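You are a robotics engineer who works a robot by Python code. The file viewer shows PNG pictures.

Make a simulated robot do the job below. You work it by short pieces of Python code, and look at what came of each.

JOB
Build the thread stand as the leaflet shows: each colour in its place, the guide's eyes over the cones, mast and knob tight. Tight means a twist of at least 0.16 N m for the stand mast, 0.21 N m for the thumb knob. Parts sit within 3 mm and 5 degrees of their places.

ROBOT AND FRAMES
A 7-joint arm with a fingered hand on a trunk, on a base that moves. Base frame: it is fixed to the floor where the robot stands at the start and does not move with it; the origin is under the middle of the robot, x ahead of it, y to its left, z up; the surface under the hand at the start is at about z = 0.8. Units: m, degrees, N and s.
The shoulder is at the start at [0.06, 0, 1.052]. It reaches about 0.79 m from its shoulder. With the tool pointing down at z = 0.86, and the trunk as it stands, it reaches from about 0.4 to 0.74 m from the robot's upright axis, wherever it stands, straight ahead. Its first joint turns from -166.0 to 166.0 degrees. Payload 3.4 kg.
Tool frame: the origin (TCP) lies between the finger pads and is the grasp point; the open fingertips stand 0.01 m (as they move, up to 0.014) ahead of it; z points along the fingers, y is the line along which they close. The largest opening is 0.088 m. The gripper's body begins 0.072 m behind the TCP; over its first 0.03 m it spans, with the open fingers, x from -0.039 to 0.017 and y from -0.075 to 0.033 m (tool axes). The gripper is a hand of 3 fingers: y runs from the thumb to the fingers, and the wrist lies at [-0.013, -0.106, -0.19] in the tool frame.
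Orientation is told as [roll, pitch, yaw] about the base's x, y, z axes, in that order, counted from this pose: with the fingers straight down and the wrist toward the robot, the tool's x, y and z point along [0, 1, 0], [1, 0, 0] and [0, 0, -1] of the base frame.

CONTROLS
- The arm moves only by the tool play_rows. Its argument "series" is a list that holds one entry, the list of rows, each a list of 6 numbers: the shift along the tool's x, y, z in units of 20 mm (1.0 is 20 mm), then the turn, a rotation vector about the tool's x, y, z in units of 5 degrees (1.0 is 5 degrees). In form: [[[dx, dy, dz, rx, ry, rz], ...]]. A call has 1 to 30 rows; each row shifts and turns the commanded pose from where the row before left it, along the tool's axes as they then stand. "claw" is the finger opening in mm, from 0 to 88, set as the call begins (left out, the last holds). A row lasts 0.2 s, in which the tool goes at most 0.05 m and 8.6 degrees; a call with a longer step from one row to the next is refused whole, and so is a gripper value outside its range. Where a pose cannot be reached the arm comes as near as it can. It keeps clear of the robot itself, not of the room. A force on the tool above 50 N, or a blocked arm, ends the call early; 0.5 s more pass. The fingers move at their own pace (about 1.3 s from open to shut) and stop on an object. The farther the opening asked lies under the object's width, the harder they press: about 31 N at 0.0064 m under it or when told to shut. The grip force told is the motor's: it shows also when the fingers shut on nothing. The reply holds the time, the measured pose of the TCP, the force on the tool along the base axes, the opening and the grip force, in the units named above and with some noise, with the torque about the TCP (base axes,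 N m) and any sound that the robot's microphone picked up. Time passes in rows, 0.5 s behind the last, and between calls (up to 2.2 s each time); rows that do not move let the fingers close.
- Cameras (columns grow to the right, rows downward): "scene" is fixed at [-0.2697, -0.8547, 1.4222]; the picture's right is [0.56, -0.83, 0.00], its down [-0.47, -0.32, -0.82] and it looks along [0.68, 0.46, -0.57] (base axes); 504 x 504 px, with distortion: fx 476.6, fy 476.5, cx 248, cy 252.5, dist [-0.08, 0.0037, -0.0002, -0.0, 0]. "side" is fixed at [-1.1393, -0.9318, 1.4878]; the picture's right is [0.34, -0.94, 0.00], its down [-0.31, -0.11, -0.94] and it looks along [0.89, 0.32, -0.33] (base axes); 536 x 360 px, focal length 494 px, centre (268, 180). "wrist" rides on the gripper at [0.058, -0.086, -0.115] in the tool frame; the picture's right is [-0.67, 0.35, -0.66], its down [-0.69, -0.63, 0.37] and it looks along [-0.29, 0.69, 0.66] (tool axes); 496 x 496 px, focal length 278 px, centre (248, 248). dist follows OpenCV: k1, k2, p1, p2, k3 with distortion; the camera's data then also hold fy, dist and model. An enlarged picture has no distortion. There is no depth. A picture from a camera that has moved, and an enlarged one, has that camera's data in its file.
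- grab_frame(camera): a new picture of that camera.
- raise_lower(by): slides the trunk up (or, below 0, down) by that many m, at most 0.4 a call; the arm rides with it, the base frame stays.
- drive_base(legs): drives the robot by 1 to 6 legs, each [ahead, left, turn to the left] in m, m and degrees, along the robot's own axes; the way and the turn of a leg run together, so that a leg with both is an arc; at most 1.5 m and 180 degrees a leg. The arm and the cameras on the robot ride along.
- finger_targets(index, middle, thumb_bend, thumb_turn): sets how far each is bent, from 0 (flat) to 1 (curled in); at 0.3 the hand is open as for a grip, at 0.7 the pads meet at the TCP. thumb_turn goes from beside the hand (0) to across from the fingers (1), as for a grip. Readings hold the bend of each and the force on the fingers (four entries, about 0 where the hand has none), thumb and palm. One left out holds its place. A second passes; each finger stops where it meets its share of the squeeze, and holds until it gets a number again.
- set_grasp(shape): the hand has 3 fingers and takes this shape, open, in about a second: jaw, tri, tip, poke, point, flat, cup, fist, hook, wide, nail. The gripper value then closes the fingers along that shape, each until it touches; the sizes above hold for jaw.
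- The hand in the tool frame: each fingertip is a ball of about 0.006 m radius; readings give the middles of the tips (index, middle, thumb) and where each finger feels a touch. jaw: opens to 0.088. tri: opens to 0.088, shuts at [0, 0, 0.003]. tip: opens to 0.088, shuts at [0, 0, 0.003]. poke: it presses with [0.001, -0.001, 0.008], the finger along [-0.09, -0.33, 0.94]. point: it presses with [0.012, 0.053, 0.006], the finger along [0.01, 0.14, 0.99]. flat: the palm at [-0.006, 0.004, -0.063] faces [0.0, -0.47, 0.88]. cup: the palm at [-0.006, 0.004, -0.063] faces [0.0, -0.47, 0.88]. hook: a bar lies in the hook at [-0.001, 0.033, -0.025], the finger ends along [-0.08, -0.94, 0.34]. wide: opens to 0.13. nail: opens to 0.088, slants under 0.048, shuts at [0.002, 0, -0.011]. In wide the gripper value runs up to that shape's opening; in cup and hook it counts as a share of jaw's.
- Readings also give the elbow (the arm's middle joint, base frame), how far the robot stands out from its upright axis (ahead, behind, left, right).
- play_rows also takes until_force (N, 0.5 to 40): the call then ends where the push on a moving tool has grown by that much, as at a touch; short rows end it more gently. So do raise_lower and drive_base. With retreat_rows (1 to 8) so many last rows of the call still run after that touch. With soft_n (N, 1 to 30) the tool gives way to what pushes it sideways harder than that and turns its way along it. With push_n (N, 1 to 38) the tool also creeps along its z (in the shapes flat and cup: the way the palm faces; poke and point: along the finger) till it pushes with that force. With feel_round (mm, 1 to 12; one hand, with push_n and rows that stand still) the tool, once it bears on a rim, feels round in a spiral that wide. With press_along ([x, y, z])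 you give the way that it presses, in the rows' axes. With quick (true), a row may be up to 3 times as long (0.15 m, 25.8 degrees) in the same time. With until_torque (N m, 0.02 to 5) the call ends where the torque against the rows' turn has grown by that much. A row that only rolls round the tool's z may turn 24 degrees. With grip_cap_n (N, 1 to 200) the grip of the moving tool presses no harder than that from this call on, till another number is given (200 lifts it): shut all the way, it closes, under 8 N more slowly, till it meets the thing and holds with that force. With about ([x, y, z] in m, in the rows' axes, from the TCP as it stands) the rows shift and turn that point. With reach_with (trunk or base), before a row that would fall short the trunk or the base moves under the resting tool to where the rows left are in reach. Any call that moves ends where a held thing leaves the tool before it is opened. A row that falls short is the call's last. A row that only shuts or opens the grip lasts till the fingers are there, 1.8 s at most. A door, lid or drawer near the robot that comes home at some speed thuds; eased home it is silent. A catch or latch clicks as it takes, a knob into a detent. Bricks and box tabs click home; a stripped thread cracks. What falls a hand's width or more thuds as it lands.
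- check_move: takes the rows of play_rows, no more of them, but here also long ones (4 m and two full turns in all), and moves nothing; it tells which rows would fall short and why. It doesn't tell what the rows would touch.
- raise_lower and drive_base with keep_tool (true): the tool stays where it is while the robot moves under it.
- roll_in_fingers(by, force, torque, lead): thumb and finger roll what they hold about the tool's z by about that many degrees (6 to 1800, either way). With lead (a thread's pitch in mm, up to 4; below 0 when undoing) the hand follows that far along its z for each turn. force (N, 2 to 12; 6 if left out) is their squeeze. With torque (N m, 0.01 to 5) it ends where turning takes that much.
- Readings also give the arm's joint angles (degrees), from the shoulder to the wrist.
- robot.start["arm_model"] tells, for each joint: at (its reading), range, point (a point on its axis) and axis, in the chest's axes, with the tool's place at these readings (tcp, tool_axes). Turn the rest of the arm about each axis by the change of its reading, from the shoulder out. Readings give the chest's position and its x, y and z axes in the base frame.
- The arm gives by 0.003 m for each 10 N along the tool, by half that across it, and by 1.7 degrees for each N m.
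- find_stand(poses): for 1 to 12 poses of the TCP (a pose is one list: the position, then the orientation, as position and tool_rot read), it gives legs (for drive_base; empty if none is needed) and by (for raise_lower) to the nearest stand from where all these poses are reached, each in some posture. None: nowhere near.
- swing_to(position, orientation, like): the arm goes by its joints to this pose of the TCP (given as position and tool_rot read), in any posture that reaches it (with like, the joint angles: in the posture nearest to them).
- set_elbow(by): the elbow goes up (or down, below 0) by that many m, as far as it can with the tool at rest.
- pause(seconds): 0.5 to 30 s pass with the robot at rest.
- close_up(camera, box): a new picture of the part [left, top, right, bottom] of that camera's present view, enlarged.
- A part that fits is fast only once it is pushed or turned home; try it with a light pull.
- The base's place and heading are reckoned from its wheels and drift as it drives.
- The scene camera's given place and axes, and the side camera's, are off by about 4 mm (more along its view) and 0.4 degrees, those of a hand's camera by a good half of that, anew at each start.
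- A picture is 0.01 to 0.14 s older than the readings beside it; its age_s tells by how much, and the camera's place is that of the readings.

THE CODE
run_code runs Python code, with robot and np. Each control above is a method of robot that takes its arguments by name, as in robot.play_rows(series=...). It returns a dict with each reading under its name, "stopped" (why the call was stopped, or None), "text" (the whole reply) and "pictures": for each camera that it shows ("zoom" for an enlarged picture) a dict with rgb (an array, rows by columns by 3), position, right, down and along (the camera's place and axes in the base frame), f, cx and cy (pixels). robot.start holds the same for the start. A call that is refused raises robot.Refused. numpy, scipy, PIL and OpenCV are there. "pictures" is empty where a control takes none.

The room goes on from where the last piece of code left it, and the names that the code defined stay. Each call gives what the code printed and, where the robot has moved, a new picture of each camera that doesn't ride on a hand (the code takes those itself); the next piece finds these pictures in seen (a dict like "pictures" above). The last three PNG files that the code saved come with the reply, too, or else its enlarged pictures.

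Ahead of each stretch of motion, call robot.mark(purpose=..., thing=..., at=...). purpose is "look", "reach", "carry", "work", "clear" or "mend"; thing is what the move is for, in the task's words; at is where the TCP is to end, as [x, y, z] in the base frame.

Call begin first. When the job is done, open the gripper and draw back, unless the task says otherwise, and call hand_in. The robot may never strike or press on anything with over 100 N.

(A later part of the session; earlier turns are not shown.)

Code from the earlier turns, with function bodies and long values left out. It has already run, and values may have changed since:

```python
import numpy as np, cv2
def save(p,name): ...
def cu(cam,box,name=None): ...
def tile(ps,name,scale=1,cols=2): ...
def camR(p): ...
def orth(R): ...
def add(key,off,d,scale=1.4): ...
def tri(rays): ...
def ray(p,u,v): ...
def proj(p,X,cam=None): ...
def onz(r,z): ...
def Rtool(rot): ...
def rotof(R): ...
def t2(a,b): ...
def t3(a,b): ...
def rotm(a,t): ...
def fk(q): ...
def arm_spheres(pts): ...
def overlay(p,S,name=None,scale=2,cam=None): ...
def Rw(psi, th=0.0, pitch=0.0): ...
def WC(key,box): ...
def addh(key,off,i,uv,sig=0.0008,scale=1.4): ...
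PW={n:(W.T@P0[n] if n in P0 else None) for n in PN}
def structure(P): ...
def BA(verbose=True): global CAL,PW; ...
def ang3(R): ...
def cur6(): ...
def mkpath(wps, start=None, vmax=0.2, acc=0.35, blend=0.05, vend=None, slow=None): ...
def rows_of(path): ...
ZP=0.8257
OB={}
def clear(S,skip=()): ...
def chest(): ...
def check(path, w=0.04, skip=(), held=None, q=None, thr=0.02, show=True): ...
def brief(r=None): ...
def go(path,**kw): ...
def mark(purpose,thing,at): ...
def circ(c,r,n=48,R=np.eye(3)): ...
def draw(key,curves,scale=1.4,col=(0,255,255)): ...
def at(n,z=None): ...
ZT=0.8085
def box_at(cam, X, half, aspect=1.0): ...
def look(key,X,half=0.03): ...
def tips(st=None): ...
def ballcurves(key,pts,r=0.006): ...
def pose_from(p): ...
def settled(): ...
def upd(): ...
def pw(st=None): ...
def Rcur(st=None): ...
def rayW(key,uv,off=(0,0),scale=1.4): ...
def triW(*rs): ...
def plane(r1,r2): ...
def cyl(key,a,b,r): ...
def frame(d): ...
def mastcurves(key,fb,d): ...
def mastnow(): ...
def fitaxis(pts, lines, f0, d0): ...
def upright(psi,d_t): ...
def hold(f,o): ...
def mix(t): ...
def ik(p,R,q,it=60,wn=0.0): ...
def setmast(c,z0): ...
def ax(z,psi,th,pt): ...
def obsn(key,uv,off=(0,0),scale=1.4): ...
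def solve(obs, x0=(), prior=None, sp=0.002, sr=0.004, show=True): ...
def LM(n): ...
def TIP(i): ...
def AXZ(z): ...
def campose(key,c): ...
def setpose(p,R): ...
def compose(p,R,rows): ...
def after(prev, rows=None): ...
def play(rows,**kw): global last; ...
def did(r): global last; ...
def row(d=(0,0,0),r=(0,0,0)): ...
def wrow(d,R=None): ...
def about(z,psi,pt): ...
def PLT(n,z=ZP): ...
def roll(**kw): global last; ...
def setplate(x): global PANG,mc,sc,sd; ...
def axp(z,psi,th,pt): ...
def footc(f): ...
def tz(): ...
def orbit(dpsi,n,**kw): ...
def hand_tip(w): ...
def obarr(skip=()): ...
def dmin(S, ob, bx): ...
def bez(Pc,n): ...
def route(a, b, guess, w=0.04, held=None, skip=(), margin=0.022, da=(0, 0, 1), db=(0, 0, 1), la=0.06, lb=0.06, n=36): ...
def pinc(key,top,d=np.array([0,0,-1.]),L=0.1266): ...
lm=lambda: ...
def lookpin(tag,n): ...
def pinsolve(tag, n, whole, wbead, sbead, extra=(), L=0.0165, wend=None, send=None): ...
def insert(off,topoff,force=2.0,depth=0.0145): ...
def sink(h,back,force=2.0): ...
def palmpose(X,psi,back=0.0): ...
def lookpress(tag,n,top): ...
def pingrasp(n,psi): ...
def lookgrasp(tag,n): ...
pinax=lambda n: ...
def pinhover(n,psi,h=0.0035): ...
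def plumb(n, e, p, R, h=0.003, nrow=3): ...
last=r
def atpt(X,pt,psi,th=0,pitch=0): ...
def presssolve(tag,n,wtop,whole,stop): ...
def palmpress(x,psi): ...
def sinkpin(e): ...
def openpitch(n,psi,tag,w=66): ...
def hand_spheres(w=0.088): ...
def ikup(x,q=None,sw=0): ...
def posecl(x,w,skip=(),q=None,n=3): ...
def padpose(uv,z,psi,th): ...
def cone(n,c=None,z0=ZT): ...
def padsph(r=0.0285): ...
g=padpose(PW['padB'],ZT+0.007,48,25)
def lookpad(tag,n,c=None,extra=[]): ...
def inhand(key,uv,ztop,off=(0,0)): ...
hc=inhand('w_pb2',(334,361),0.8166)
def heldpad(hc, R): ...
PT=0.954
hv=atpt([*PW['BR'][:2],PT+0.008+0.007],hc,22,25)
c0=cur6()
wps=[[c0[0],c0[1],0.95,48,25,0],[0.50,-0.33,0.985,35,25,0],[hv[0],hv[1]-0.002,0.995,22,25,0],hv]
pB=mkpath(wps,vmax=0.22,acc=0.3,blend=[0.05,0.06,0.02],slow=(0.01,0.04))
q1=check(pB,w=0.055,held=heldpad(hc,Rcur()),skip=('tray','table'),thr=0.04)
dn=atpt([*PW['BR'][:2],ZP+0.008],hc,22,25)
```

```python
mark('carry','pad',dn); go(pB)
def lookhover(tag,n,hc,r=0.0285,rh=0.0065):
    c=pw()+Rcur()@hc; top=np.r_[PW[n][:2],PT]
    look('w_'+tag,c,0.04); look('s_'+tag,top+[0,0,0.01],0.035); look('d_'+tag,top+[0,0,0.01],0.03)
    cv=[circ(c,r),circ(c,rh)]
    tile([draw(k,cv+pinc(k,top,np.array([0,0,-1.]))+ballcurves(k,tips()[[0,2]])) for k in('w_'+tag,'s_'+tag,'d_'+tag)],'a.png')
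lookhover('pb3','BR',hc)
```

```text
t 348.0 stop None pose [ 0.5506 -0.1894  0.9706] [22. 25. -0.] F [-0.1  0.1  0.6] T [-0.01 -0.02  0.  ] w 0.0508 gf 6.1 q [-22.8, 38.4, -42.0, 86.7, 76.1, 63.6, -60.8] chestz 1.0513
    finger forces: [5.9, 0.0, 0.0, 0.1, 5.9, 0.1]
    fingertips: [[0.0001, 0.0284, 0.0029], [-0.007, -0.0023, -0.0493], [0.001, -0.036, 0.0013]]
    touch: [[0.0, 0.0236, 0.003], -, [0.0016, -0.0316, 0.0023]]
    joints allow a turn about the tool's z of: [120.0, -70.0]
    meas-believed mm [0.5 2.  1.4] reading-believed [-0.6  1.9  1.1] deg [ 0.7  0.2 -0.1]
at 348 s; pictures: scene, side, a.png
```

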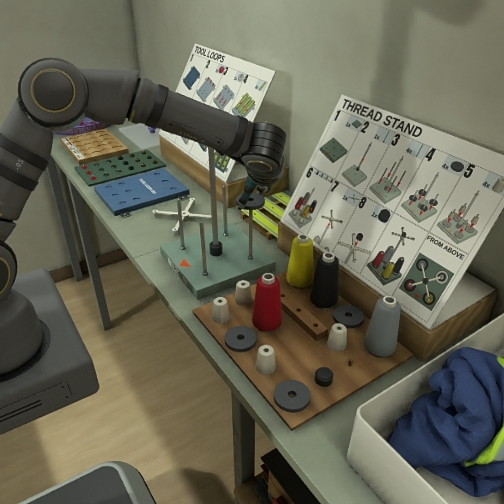

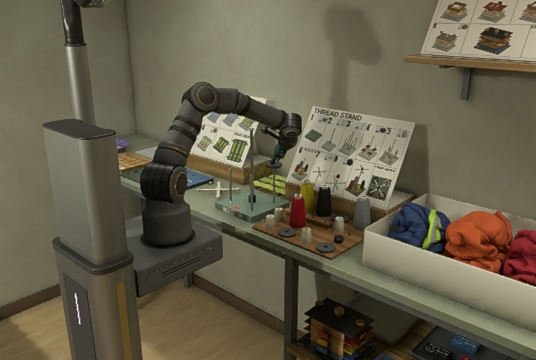

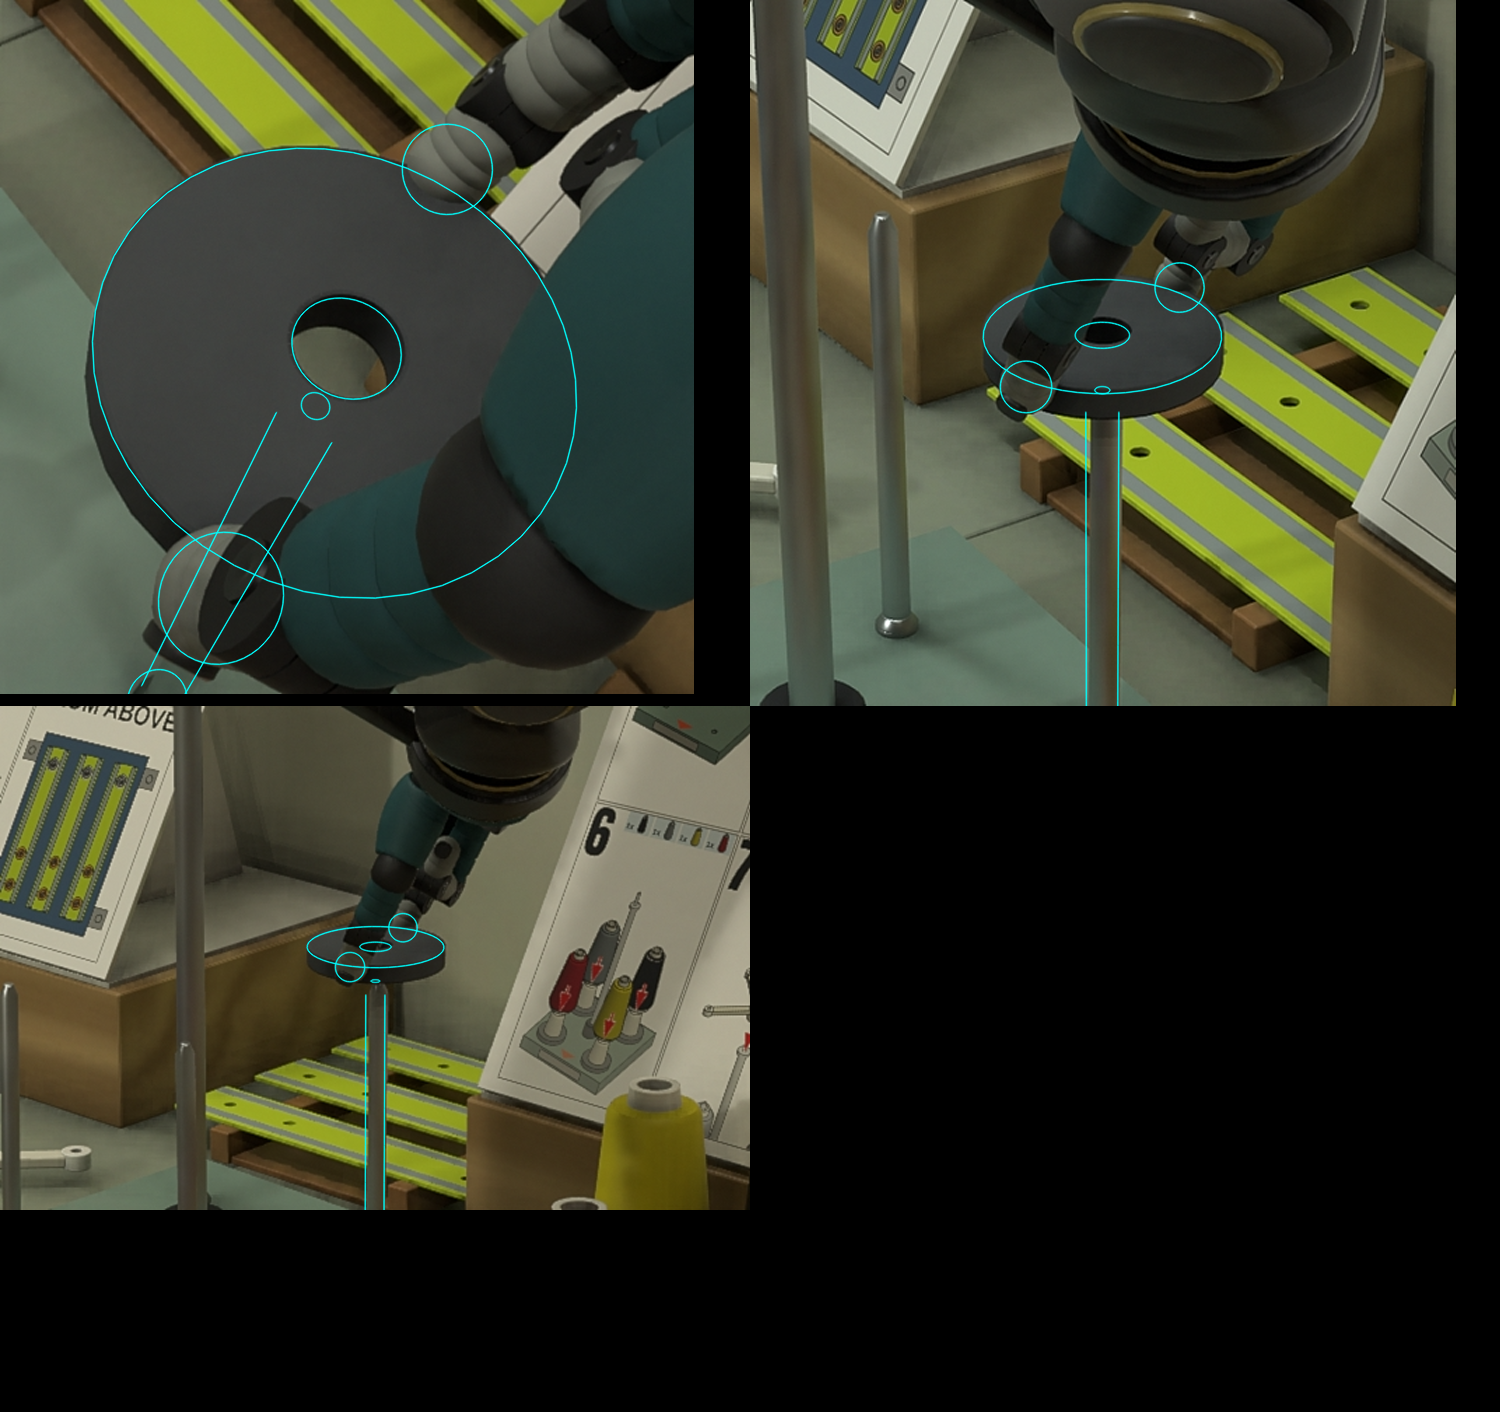

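```python
lo=dn.copy(); lo[2]+=0.009; lo[:2]-=[0.0003,0.0007]
go(mkpath([lo],vmax=0.09,acc=0.15))
def looklow(tag,n,hc,r=0.0285,rh=0.0065):
    c=pw()+Rcur()@hc; top=np.r_[PW[n][:2],PT]
    look('w_'+tag,c,0.03); look('s_'+tag,c,0.035); look('d_'+tag,c,0.03); look('s_'+tag+'h',top-[0,0,0.04],0.06)
    cv=[circ(c,r),circ(c,rh)]
    tile([draw(k,cv+pinc(k,top,np.array([0,0,-1.]))+ballcurves(k,tips()[[0,2]])) for k in('w_'+tag,'s_'+tag,'d_'+tag,'s_'+tag+'h')],'a.png')
looklow('pb4','BR',hc)
```

```text
t 350.5 stop None pose [ 0.5503 -0.1901  0.8443] [22. 25. -0.] F [ 0.9  0.2 -0.7] T [-0.03  0.02  0.03] w 0.0504 gf 6.4 q [-17.4, 51.5, -33.5, 89.4, 89.8, 56.4, -77.9] chestz 1.0513
    finger forces: [6.3, 0.0, 0.1, 0.0, 6.2, 0.0]
    fingertips: [[0.0001, 0.0284, 0.0029], [-0.007, -0.0023, -0.0493], [0.001, -0.036, 0.0013]]
    touch: [[-0.0001, 0.0237, 0.003], -, [0.001, -0.0316, 0.0024]]
    joints allow a turn about the tool's z of: [130.0, -70.0]
    meas-believed mm [1.1 0.1 0.8] reading-believed [1.1 1.5 2.3] deg [ 0.4 -0.1 -0.4]
at 351 s; pictures: scene, side, a.png
```

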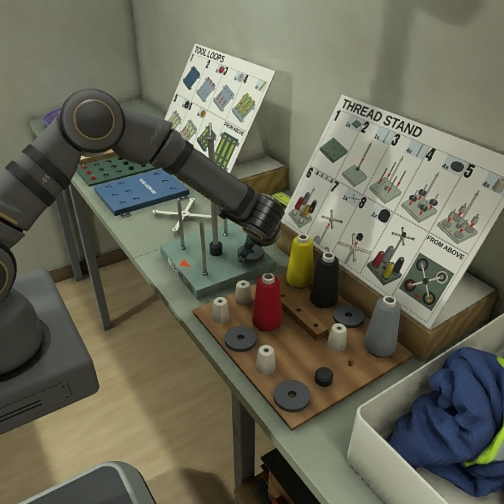

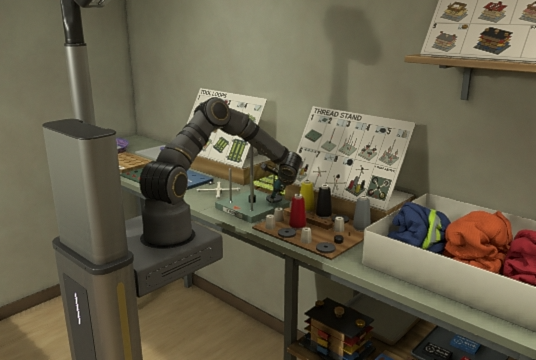

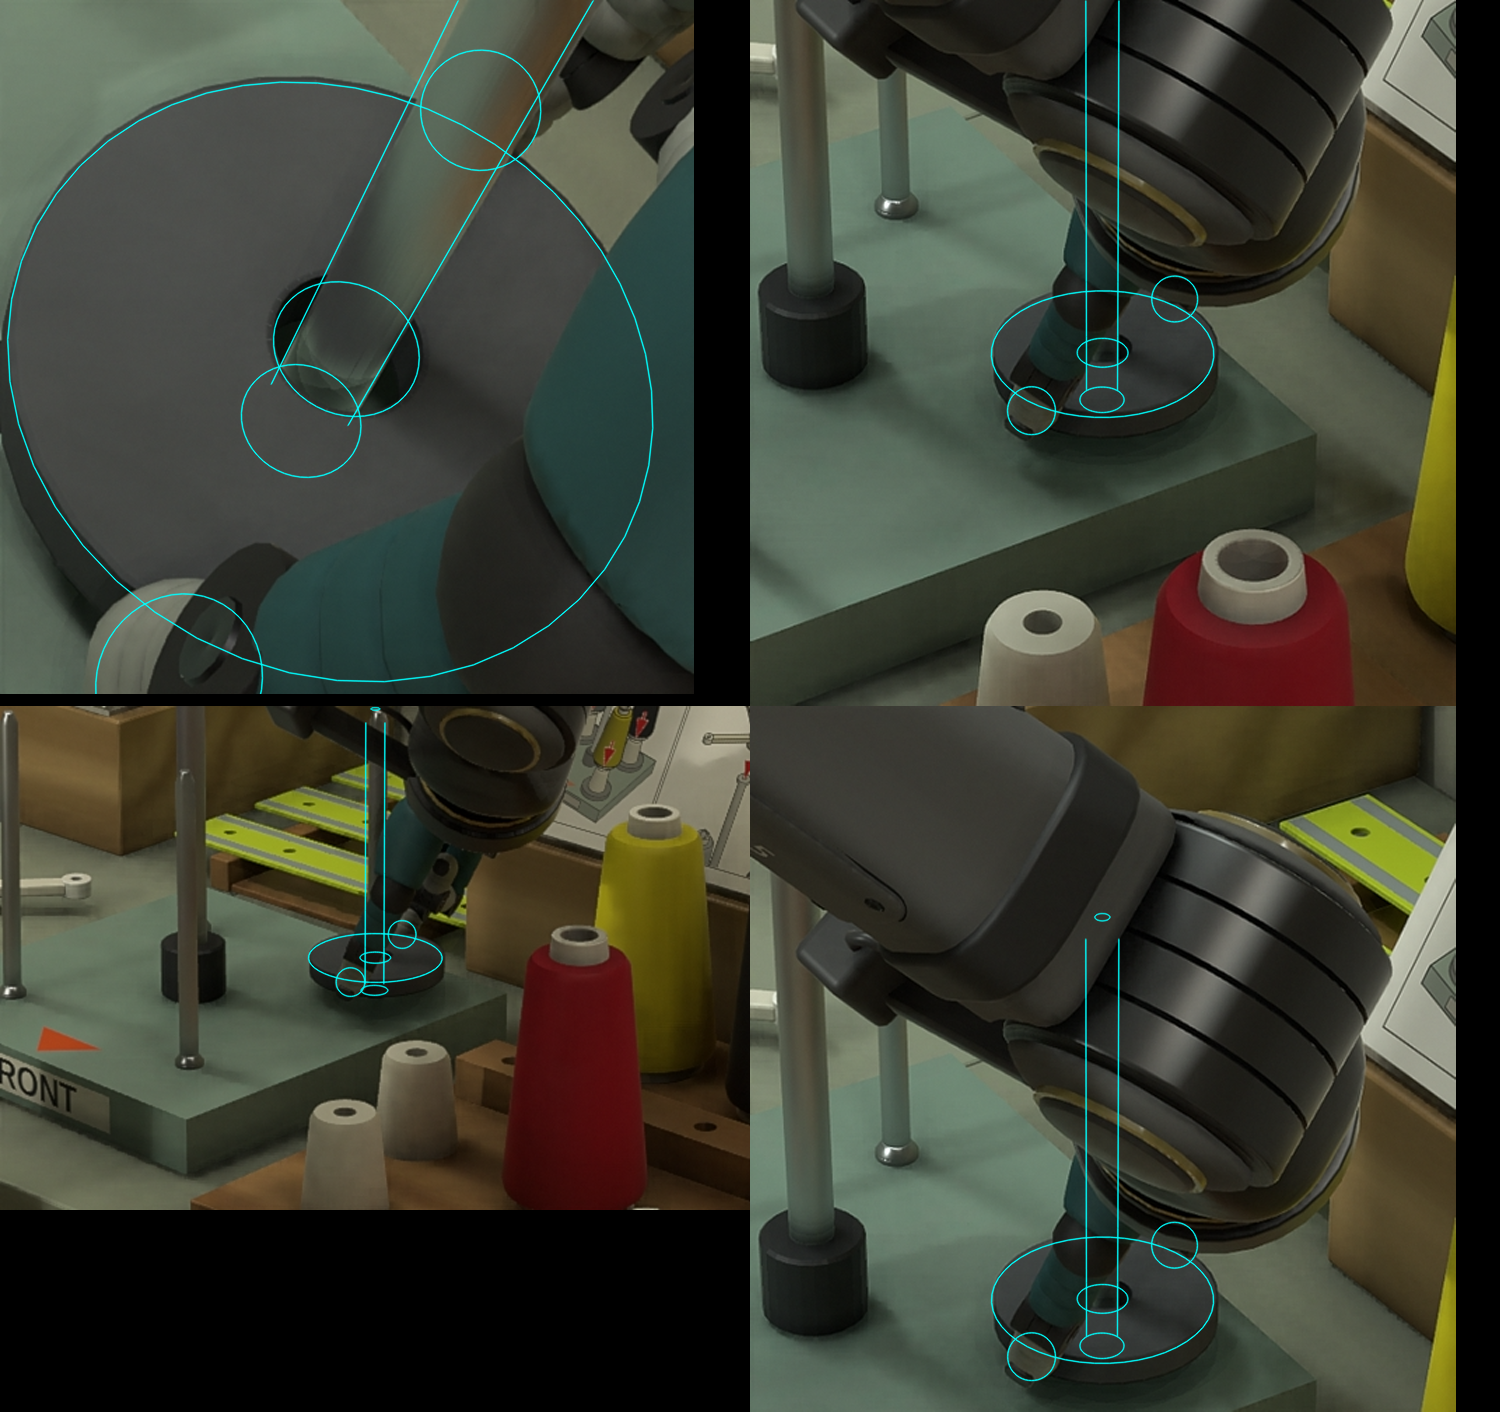

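```python
z0=pw()[2]; play([wrow([0,0,-0.0035])]*2+[wrow([0,0,-0.0015])]*3,until_force=3); print('down',(z0-pw()[2])*1000)
mark('clear','pad',pw()); play([row()],claw=68)
OB['padBR']=(*PW['BR'][:2],ZP,ZP+0.008,0.0285,0.0285)
lookpad('pb5',None,PW['BR']+[0,0,0.008])
```

```text
t 352.3 stop stopped in row 5: the force on the tool changed by as much as was asked; the commanded pose now lies on the row's line, as far along as the tool got pose [ 0.5502 -0.1893  0.8345] [22.  24.8  0. ] F [-0.5 -0.4  0.4] T [-0.07 -0.03 -0.02] w 0.0504 gf 6.2 q [-17.8, 53.1, -34.1, 89.1, 91.4, 56.7, -78.8] chestz 1.0497
    finger forces: [6.3, 0.1, 0.0, 0.1, 6.7, 0.1]
    fingertips: [[0.0001, 0.0284, 0.0029], [-0.007, -0.0023, -0.0493], [0.0019, -0.0359, 0.0014]]
    touch: [[-0.0004, 0.0244, 0.0039], -, [0.0012, -0.0317, 0.0029]]
    joints allow a turn about the tool's z of: [130.0, -70.0]
    stopped in row 5: the force on the tool changed by as much as was asked; the commanded pose now lies on the row's line, as far along as the tool got
    meas-believed mm [1.1 0.1 0.8] reading-believed [0.7 0.6 1.6] deg [ 0.4 -0.1 -0.4]
down 9.817402773147354
t 354.0 stop None pose [ 0.5502 -0.1893  0.8345] [22.  24.8  0. ] F [-0.8  0.   0.7] T [-0.05  0.04 -0.02] w 0.0654 gf 0.1 q [-17.8, 53.1, -34.1, 89.0, 91.4, 56.7, -78.7] chestz 1.0498
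    mean force: [-0.51, -0.11, 1.21]
    finger forces: [0.0, 0.1, 0.0, 0.0, 0.9, 0.0]
    fingertips: [[-0.0003, 0.0396, 0.003], [-0.0062, -0.0028, -0.0398], [-0.0002, -0.0412, 0.0021]]
    touch: [-, -, [-0.004, -0.0444, 0.0077]]
    joints allow a turn about the tool's z of: [130.0, -70.0]
    meas-believed mm [1.1 0.4 0.7] reading-believed [0.6 1.  1.5] deg [ 0.3 -0.1 -0.3]
at 354 s; pictures: scene, side, a.png
```

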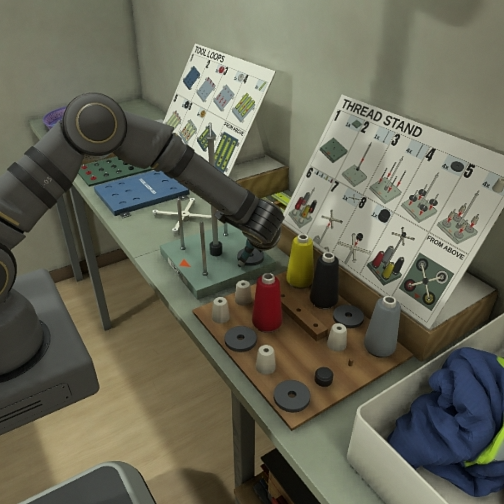

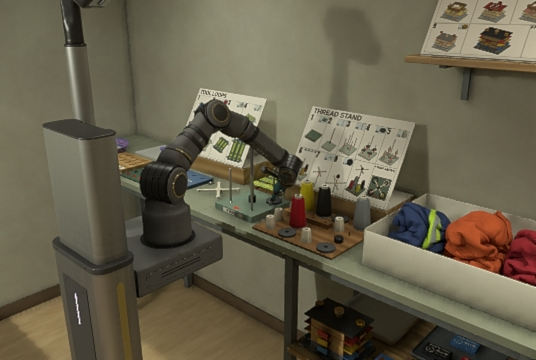

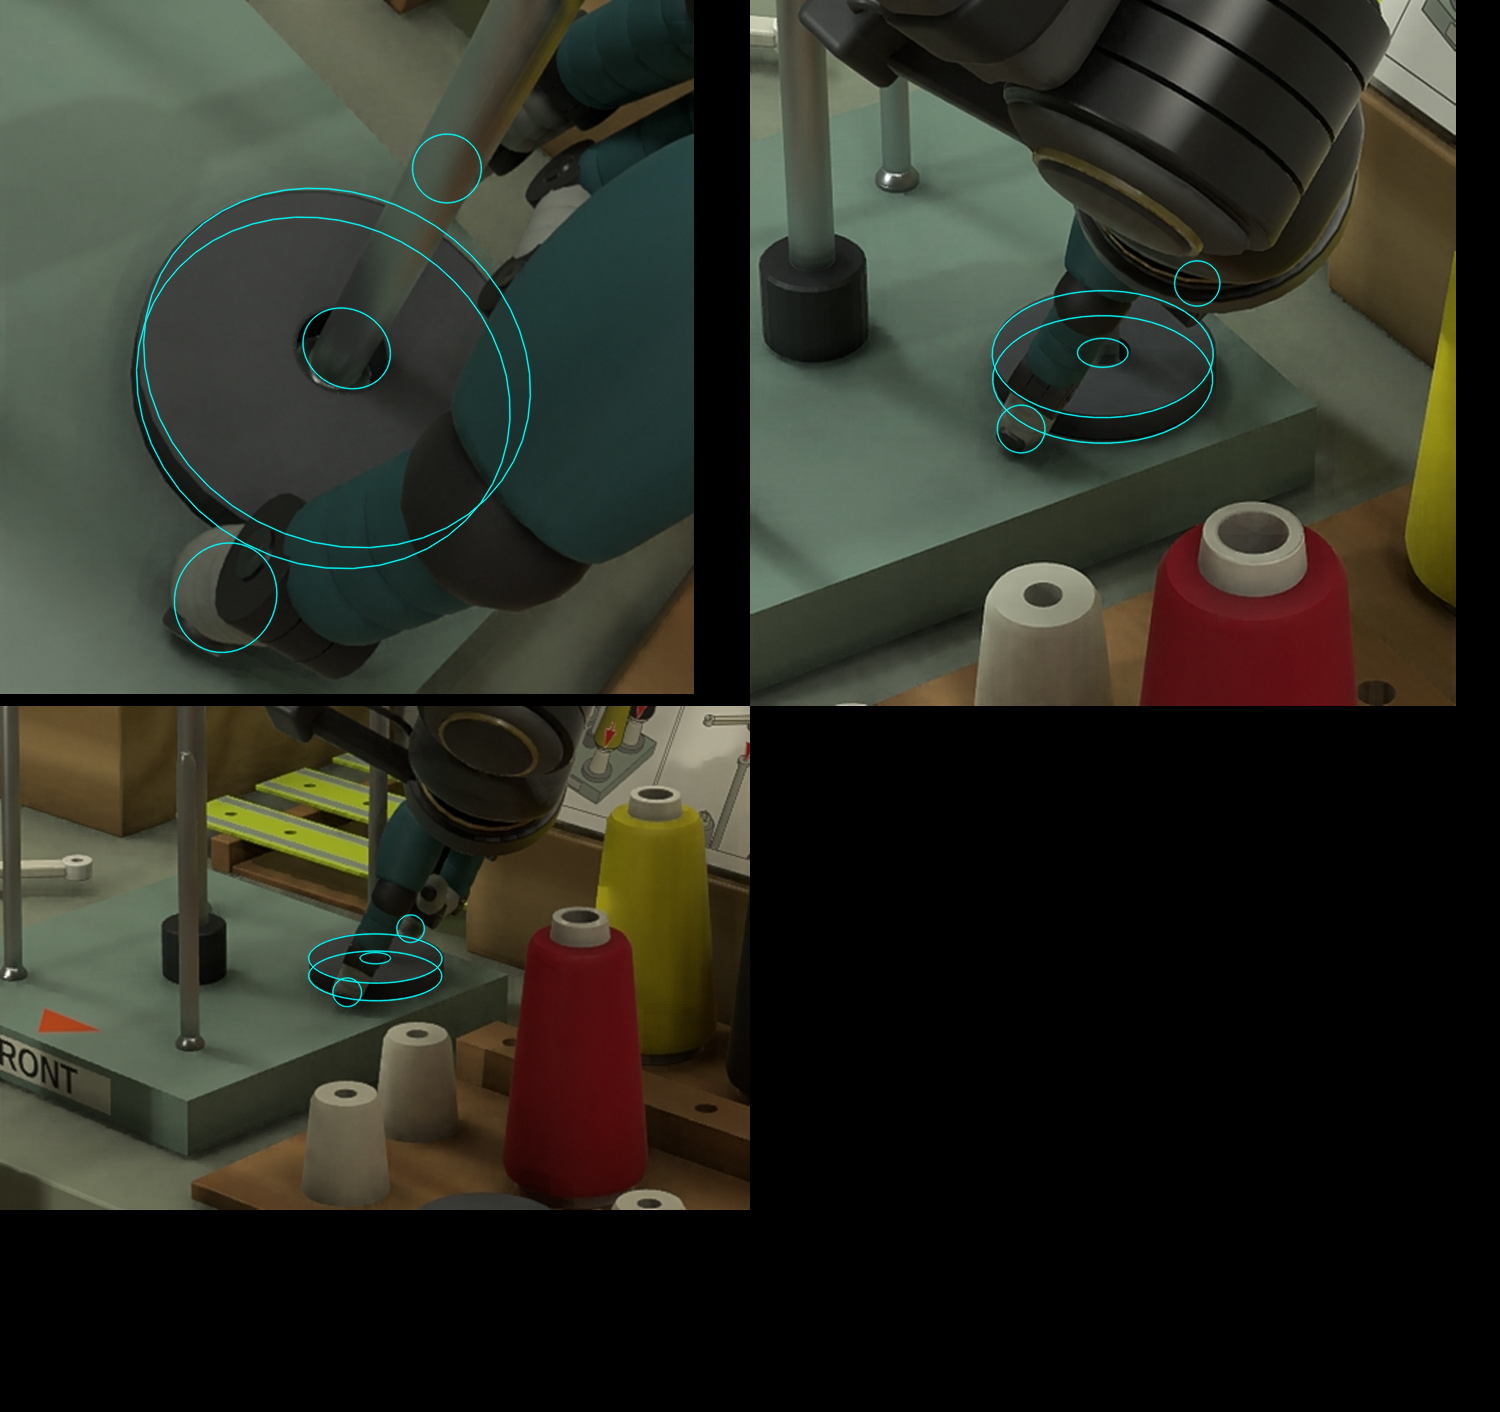

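```python
setpose(pw()+[0.001,0.0004,0.0006],Rw(22,25,0))
c0=cur6(); g=padpose(PW['padC'],ZT+0.0075,-35,25); print(g)
wps=[[c0[0]+0.002,c0[1]-0.006,0.965,22,25,0],[0.48,-0.36,0.975,-5,25,0],[g[0]+0.005,g[1]+0.008,0.93,-35,25,0],[g[0],g[1],0.87,-35,25,0],g]
pB=mkpath(wps,vmax=0.24,blend=[0.03,0.08,0.06,0.02],slow=(0.012,0.03)); print(np.round(pB,3))
q1=check(pB,w=0.068,skip=('tray','table','plate'),thr=0.03)
print(robot.check_move(series=[rows_of(pB)])['text'])
```

```text
[  0.4045  -0.5249   0.8187 -35.      25.       0.    ]
[[  0.551  -0.189   0.835  22.     25.     -0.   ]
 [  0.551  -0.189   0.842  22.     25.     -0.   ]
 [  0.552  -0.19    0.861  22.     25.     -0.   ]
 [  0.552  -0.192   0.893  22.     25.     -0.   ]
 [  0.553  -0.193   0.931  22.     25.     -0.   ]
 [  0.551  -0.198   0.955  21.361  25.     -0.   ]
 [  0.545  -0.213   0.966  19.066  25.     -0.   ]
 [  0.534  -0.238   0.968  15.031  25.      0.   ]
 [  0.52   -0.27    0.97    9.666  25.      0.   ]
 [  0.505  -0.304   0.972   4.137  25.      0.   ]
 [  0.49   -0.338   0.972  -1.485  25.      0.   ]
 [  0.475  -0.37    0.969  -7.253  25.      0.   ]
 [  0.461  -0.402   0.963 -13.136  25.      0.   ]
 [  0.447  -0.434   0.954 -19.088  25.      0.   ]
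 [  0.433  -0.465   0.945 -25.045  25.      0.   ]
 [  0.42   -0.494   0.935 -30.616  25.      0.   ]
 [  0.411  -0.514   0.919 -34.054  25.      0.   ]
 [  0.407  -0.522   0.895 -35.     25.      0.   ]
 [  0.405  -0.525   0.862 -35.     25.      0.   ]
 [  0.404  -0.525   0.839 -35.     25.      0.   ]
 [  0.404  -0.525   0.829 -35.     25.      0.   ]
 [  0.404  -0.525   0.823 -35.     25.      0.   ]
 [  0.404  -0.525   0.819 -35.     25.      0.   ]]
rows 22 ikerr 0.0 qend [ 21  42 -33 114 107  46 -92] margin 31.0 {'padBR': (1, 0), 'padC': (4, 21), 'pBR': (13, 0), 'knob': (17, 19), 'yel': (21, 0), 'pFR': (23, 0)}
every row is in reach
fingertips at the last pose, as now bent (base frame): [[0.194, -0.674, 0.815], [0.15, -0.651, 0.851], [0.15, -0.606, 0.816]]
at 354 s; pictures: scene, side
```

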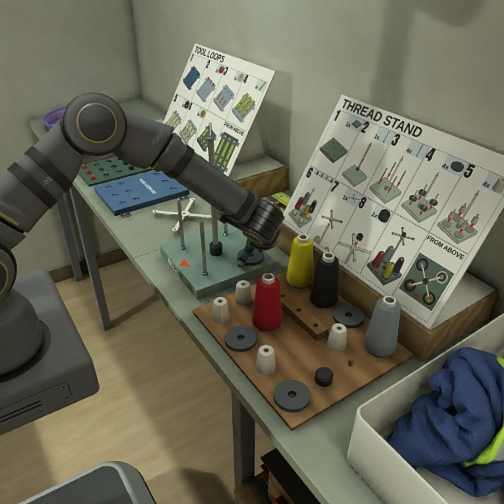

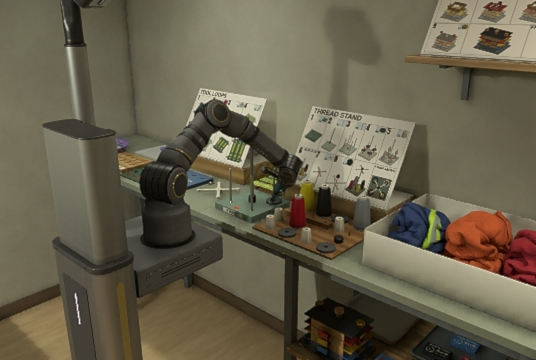

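```python
mark('reach','pad',g); go(pB,claw=68); lookpad('pc','padC')
```

```text
t 359.2 stop None pose [ 0.4045 -0.5249  0.8187] [-35.  25.   0.] F [-0.5  0.7  1.2] T [0.01 0.   0.03] w 0.0659 gf 0.0 q [10.7, 49.3, -45.7, 113.4, 111.9, 55.0, -87.5] chestz 1.0502
    finger forces: [0.0, 0.0, 0.0, 0.1, 0.0, 0.1]
    fingertips: [[-0.0003, 0.0396, 0.003], [-0.0062, -0.0028, -0.0398], [-0.0002, -0.0412, 0.0021]]
    joints allow a turn about the tool's z of: [40.0, -140.0]
    meas-believed mm [ 1.5 -1.9 -0. ] reading-believed [ 1.6  0.1 -1.3] deg [ 0.2  0.4 -0.1]
at 359 s; pictures: scene, side, a.png
```

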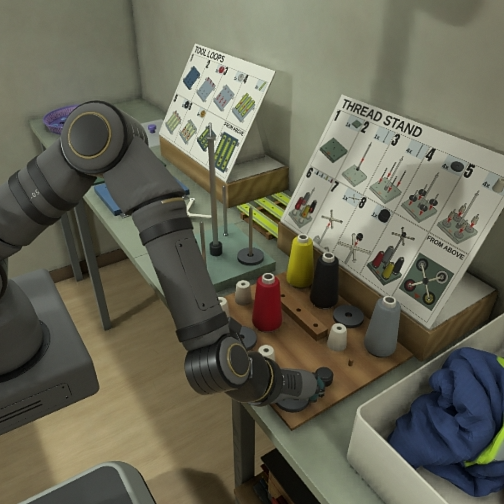

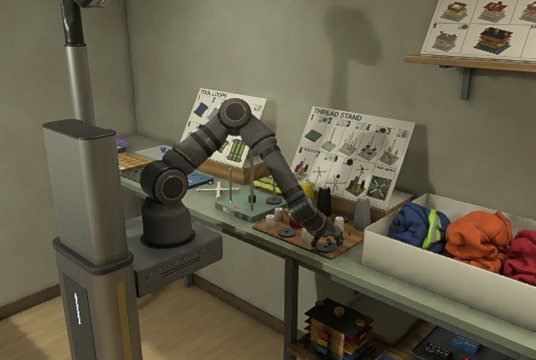

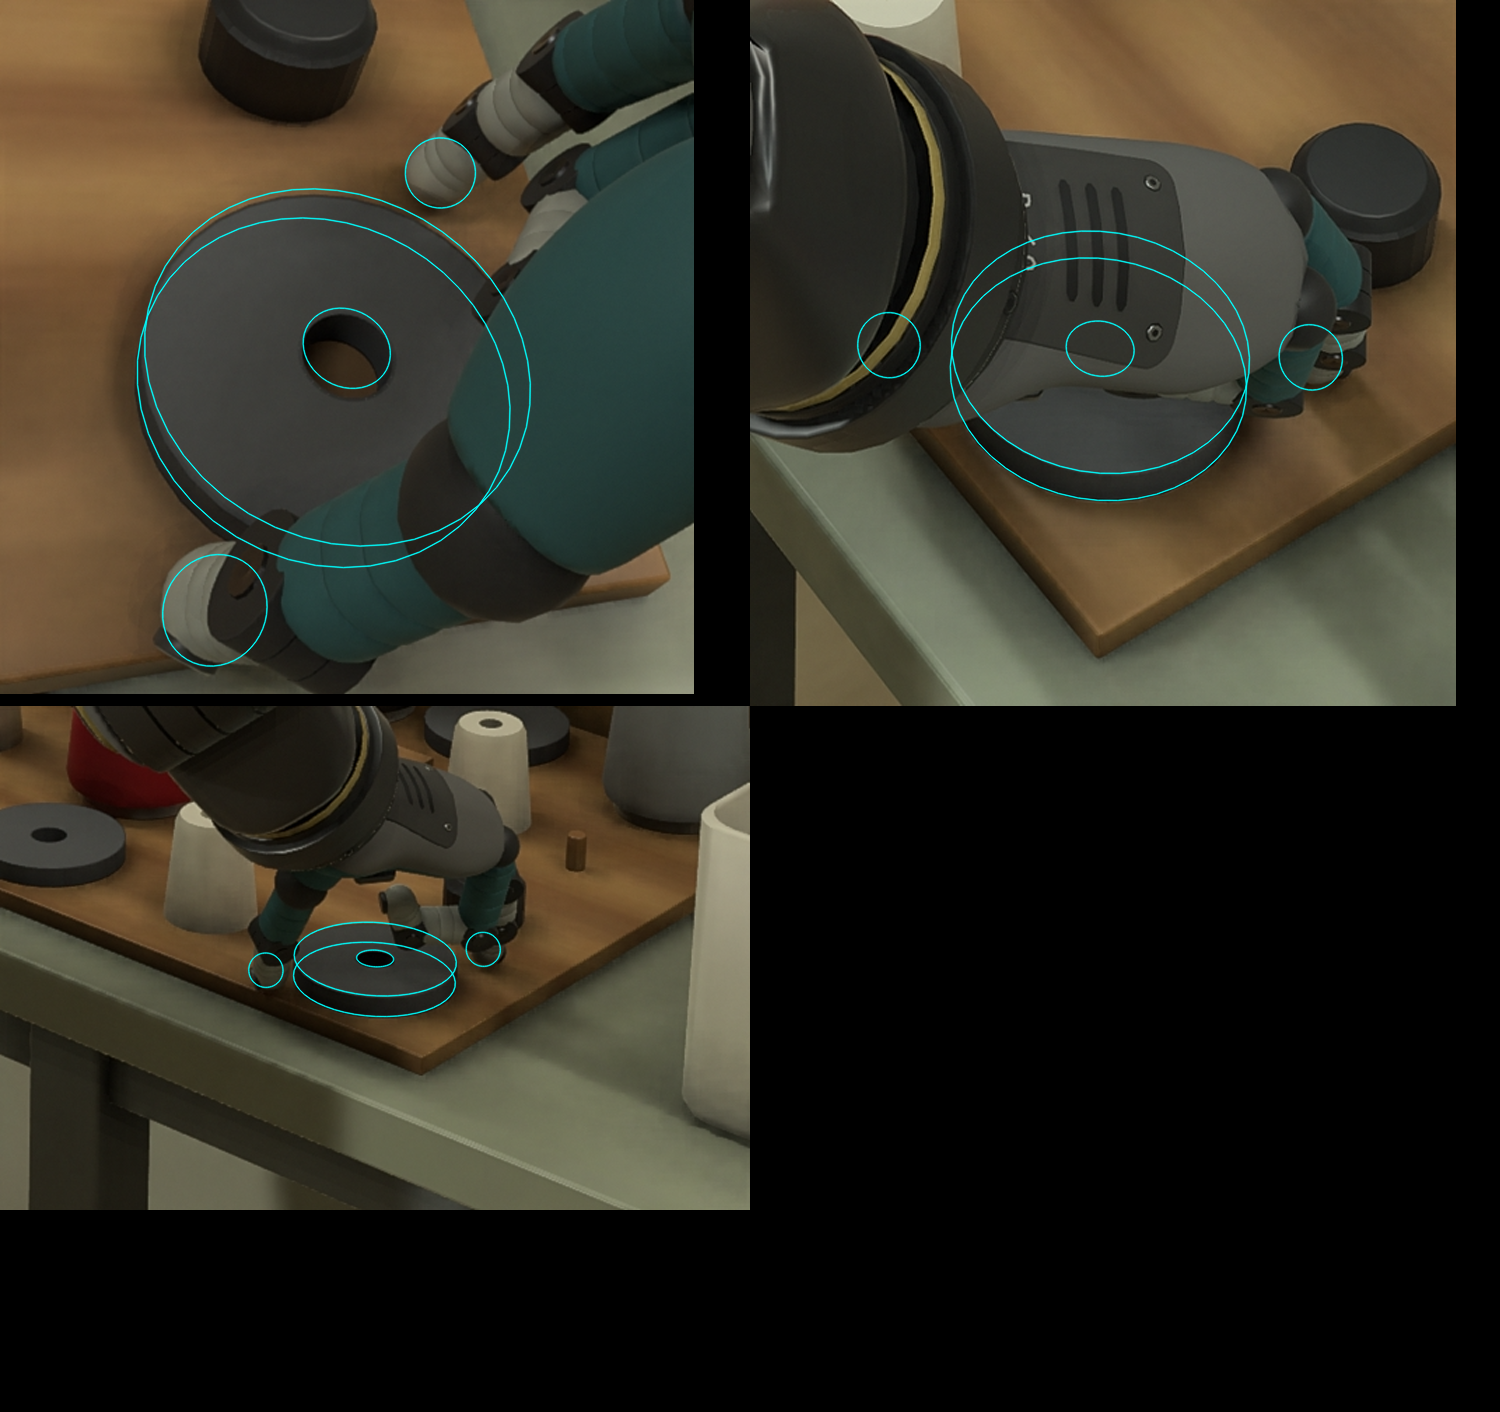

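```python
play([row()]*2,claw=0,grip_cap_n=6); lookpad('pc2','padC'); OB.pop('padC',None)
ft=np.array(last['fingertips']); print((ft[0]+ft[2])/2*1000)
```

```text
t 360.6 stop None pose [ 0.4045 -0.5249  0.8187] [-35.  25.   0.] F [0. 1. 1.] T [ 0.01 -0.02  0.01] w 0.0517 gf 5.9 q [10.5, 49.2, -45.7, 113.6, 112.0, 55.0, -87.5] chestz 1.0502
    mean force: [-0.09, 0.01, 0.9]
    finger forces: [5.9, 0.0, 0.0, 0.0, 6.1, 0.1]
    fingertips: [[-0.0006, 0.0296, 0.0035], [-0.0068, -0.003, -0.0437], [0.0006, -0.0352, 0.0012]]
    touch: [[0.0011, 0.0271, 0.0036], -, [-0.0006, -0.031, 0.0034]]
    joints allow a turn about the tool's z of: [40.0, -140.0]
    meas-believed mm [ 0.9 -0.5  0.8] reading-believed [ 0.5  0.1 -0.2] deg [0.1 0.4 0.1]
[ 0.   -2.8   2.35]
at 361 s; pictures: scene, side, a.png
```

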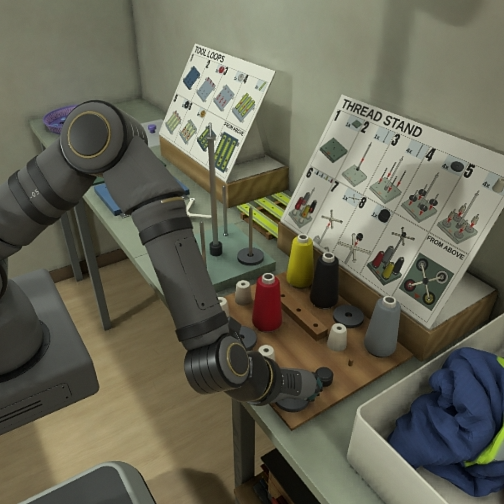

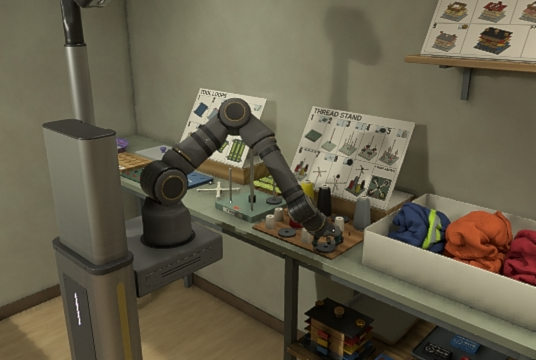

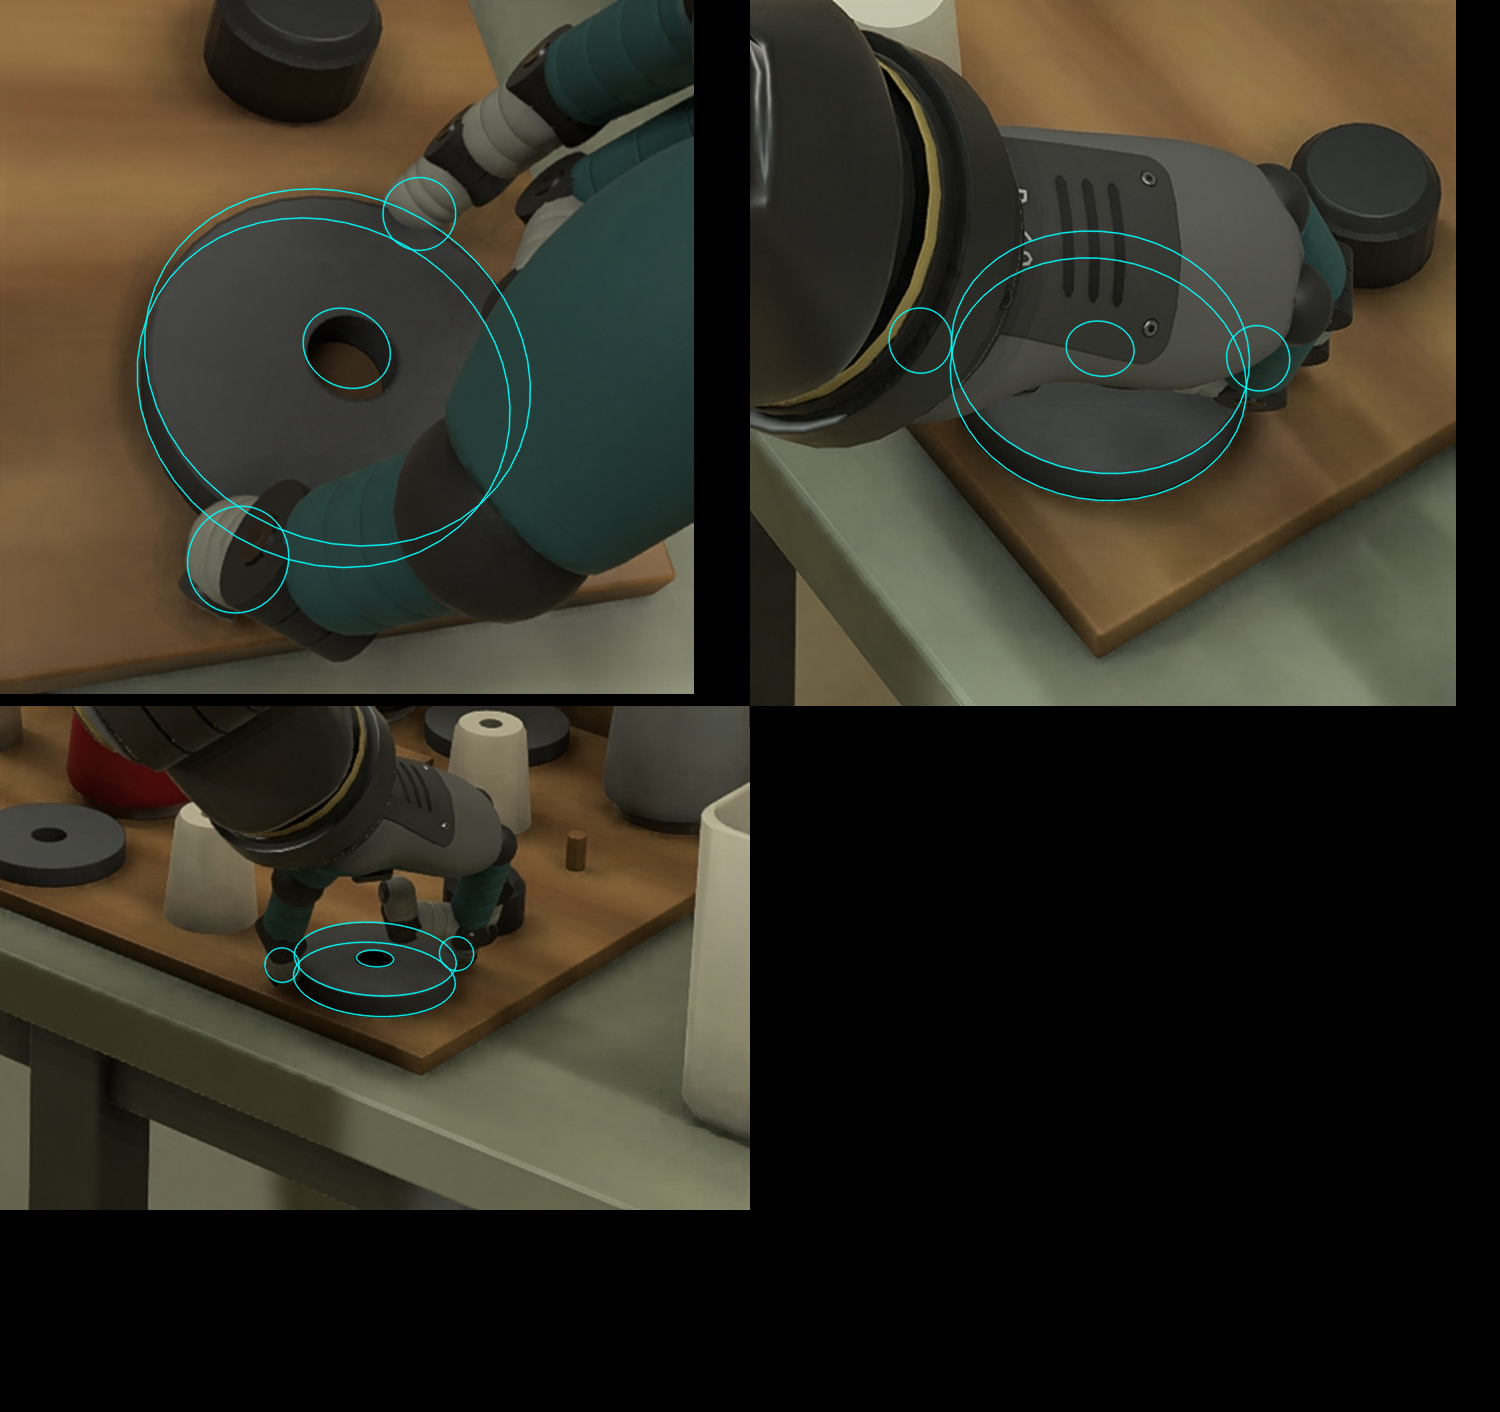

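```python
hc=inhand('w_pc2',(353,357),0.8166); print(hc*1000)
psi=0; hv=atpt([*PW['FL'][:2],PT+0.008+0.007],hc,psi,25); dn=atpt([*PW['FL'][:2],ZP+0.008],hc,psi,25); c0=cur6()
wps=[[c0[0],c0[1],0.93,-35,25,0],[0.42,-0.30,0.99,-5,25,0],[0.412,-0.16,0.995,5,25,0],[0.412,-0.09,0.995,3,25,0],[hv[0]-0.002,hv[1],0.992,psi,25,0],hv]
pB=mkpath(wps,vmax=0.22,acc=0.3,blend=[0.06,0.08,0.04,0.03,0.015],slow=(0.01,0.04)); print(np.round(pB,3))
q1=check(pB,w=0.055,held=heldpad(hc,Rcur()),skip=('tray','table'),thr=0.04)
p2=np.array([hv+(dn-hv)*s for s in np.linspace(0,1,4)]); check(p2,w=0.068,q=q1,thr=0.04,skip=('plate',))
print(robot.check_move(series=[rows_of(pB)+rows_of(p2)])['text'])
```

```text
[-0.9956 -1.7011  1.8737]
[[  0.404  -0.525   0.819 -35.     25.      0.   ]
 [  0.404  -0.525   0.824 -35.     25.      0.   ]
 [  0.404  -0.525   0.841 -35.     25.      0.   ]
 [  0.404  -0.525   0.868 -35.     25.      0.   ]
 [  0.405  -0.521   0.902 -34.418  25.      0.   ]
 [  0.406  -0.507   0.925 -32.656  25.      0.   ]
 [  0.407  -0.484   0.94  -29.58   25.      0.   ]
 [  0.41   -0.451   0.95  -25.184  25.      0.   ]
 [  0.412  -0.417   0.959 -20.623  25.      0.   ]
 [  0.414  -0.383   0.968 -16.062  25.      0.   ]
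 [  0.417  -0.349   0.977 -11.546  25.      0.   ]
 [  0.418  -0.313   0.984  -7.374  25.      0.   ]
 [  0.418  -0.275   0.989  -3.66   25.      0.   ]
 [  0.416  -0.236   0.992  -0.463  25.      0.   ]
 [  0.414  -0.197   0.994   2.376  25.      0.   ]
 [  0.412  -0.156   0.995   4.176  25.      0.   ]
 [  0.412  -0.118   0.995   3.804  25.      0.   ]
 [  0.417  -0.093   0.994   2.647  25.      0.   ]
 [  0.43   -0.081   0.993   1.103  25.      0.   ]
 [  0.44   -0.076   0.984   0.103  25.      0.   ]
 [  0.442  -0.076   0.976   0.     25.      0.   ]
 [  0.442  -0.076   0.971   0.     25.      0.   ]]
rows 21 ikerr 0.0 qend [-30   4 -13 126  52  12 -22] margin 15.0 {'H:pFL': (17, 20), 'mast': (18, 20), 'knob': (20, 0), 'H:knob': (22, 0), 'pFL': (25, 20), 'H:pFR': (28, 13), 'H:adC': (31, 0), 'pFR': (32, 14), 'H:red': (40, 8)}
rows 3 ikerr 0.0 qend [ -45   30  -29  128  137   27 -100] margin 18.0 {'pFL': (10, 0), 'mfoot': (16, 2), 'mast': (18, 0), 'pFR': (21, 2), 'table': (25, 2)}
every row is in reach
fingertips at the last pose, as now bent (base frame): [[0.406, -0.25, 0.833], [0.365, -0.262, 0.874], [0.346, -0.226, 0.835]]
at 361 s; pictures: scene, side
```

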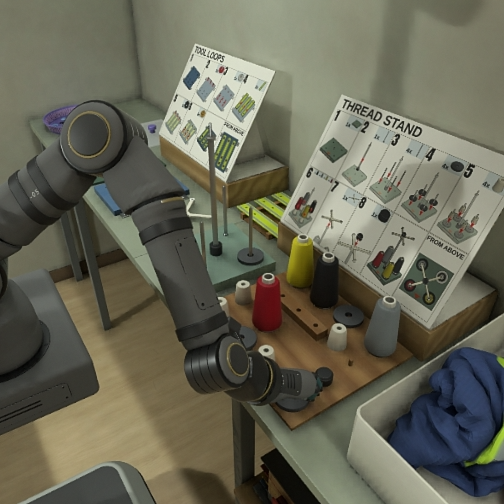

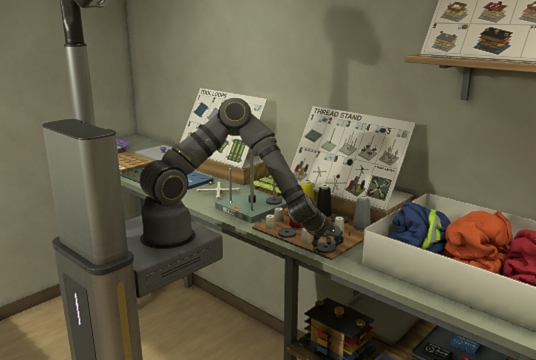

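```python
mark('carry','pad',dn); go(pB); lookhover('pc3','FL',hc)
```

```text
t 365.3 stop None pose [ 0.4421 -0.0756  0.9711] [ 0. 25.  0.] F [-1.2  0.2 -0.2] T [0.04 0.01 0.02] w 0.0507 gf 5.9 q [-42.1, 3.1, -26.2, 126.3, 54.4, 13.0, -25.0] chestz 1.0496
    finger forces: [5.6, 0.1, 0.1, 0.0, 5.6, 0.1]
    fingertips: [[0.0007, 0.0294, 0.003], [-0.0072, -0.0018, -0.048], [0.0006, -0.0352, 0.0012]]
    touch: [[-0.0002, 0.0268, 0.0028], -, [-0.0005, -0.0292, 0.0016]]
    joints allow a turn about the tool's z of: [0.0, 0.0]
    meas-believed mm [-3.4  0.3  1.5] reading-believed [-2.6  0.7  1.5] deg [ 0.4  0.  -0.2]
at 365 s; pictures: scene, side, a.png
```

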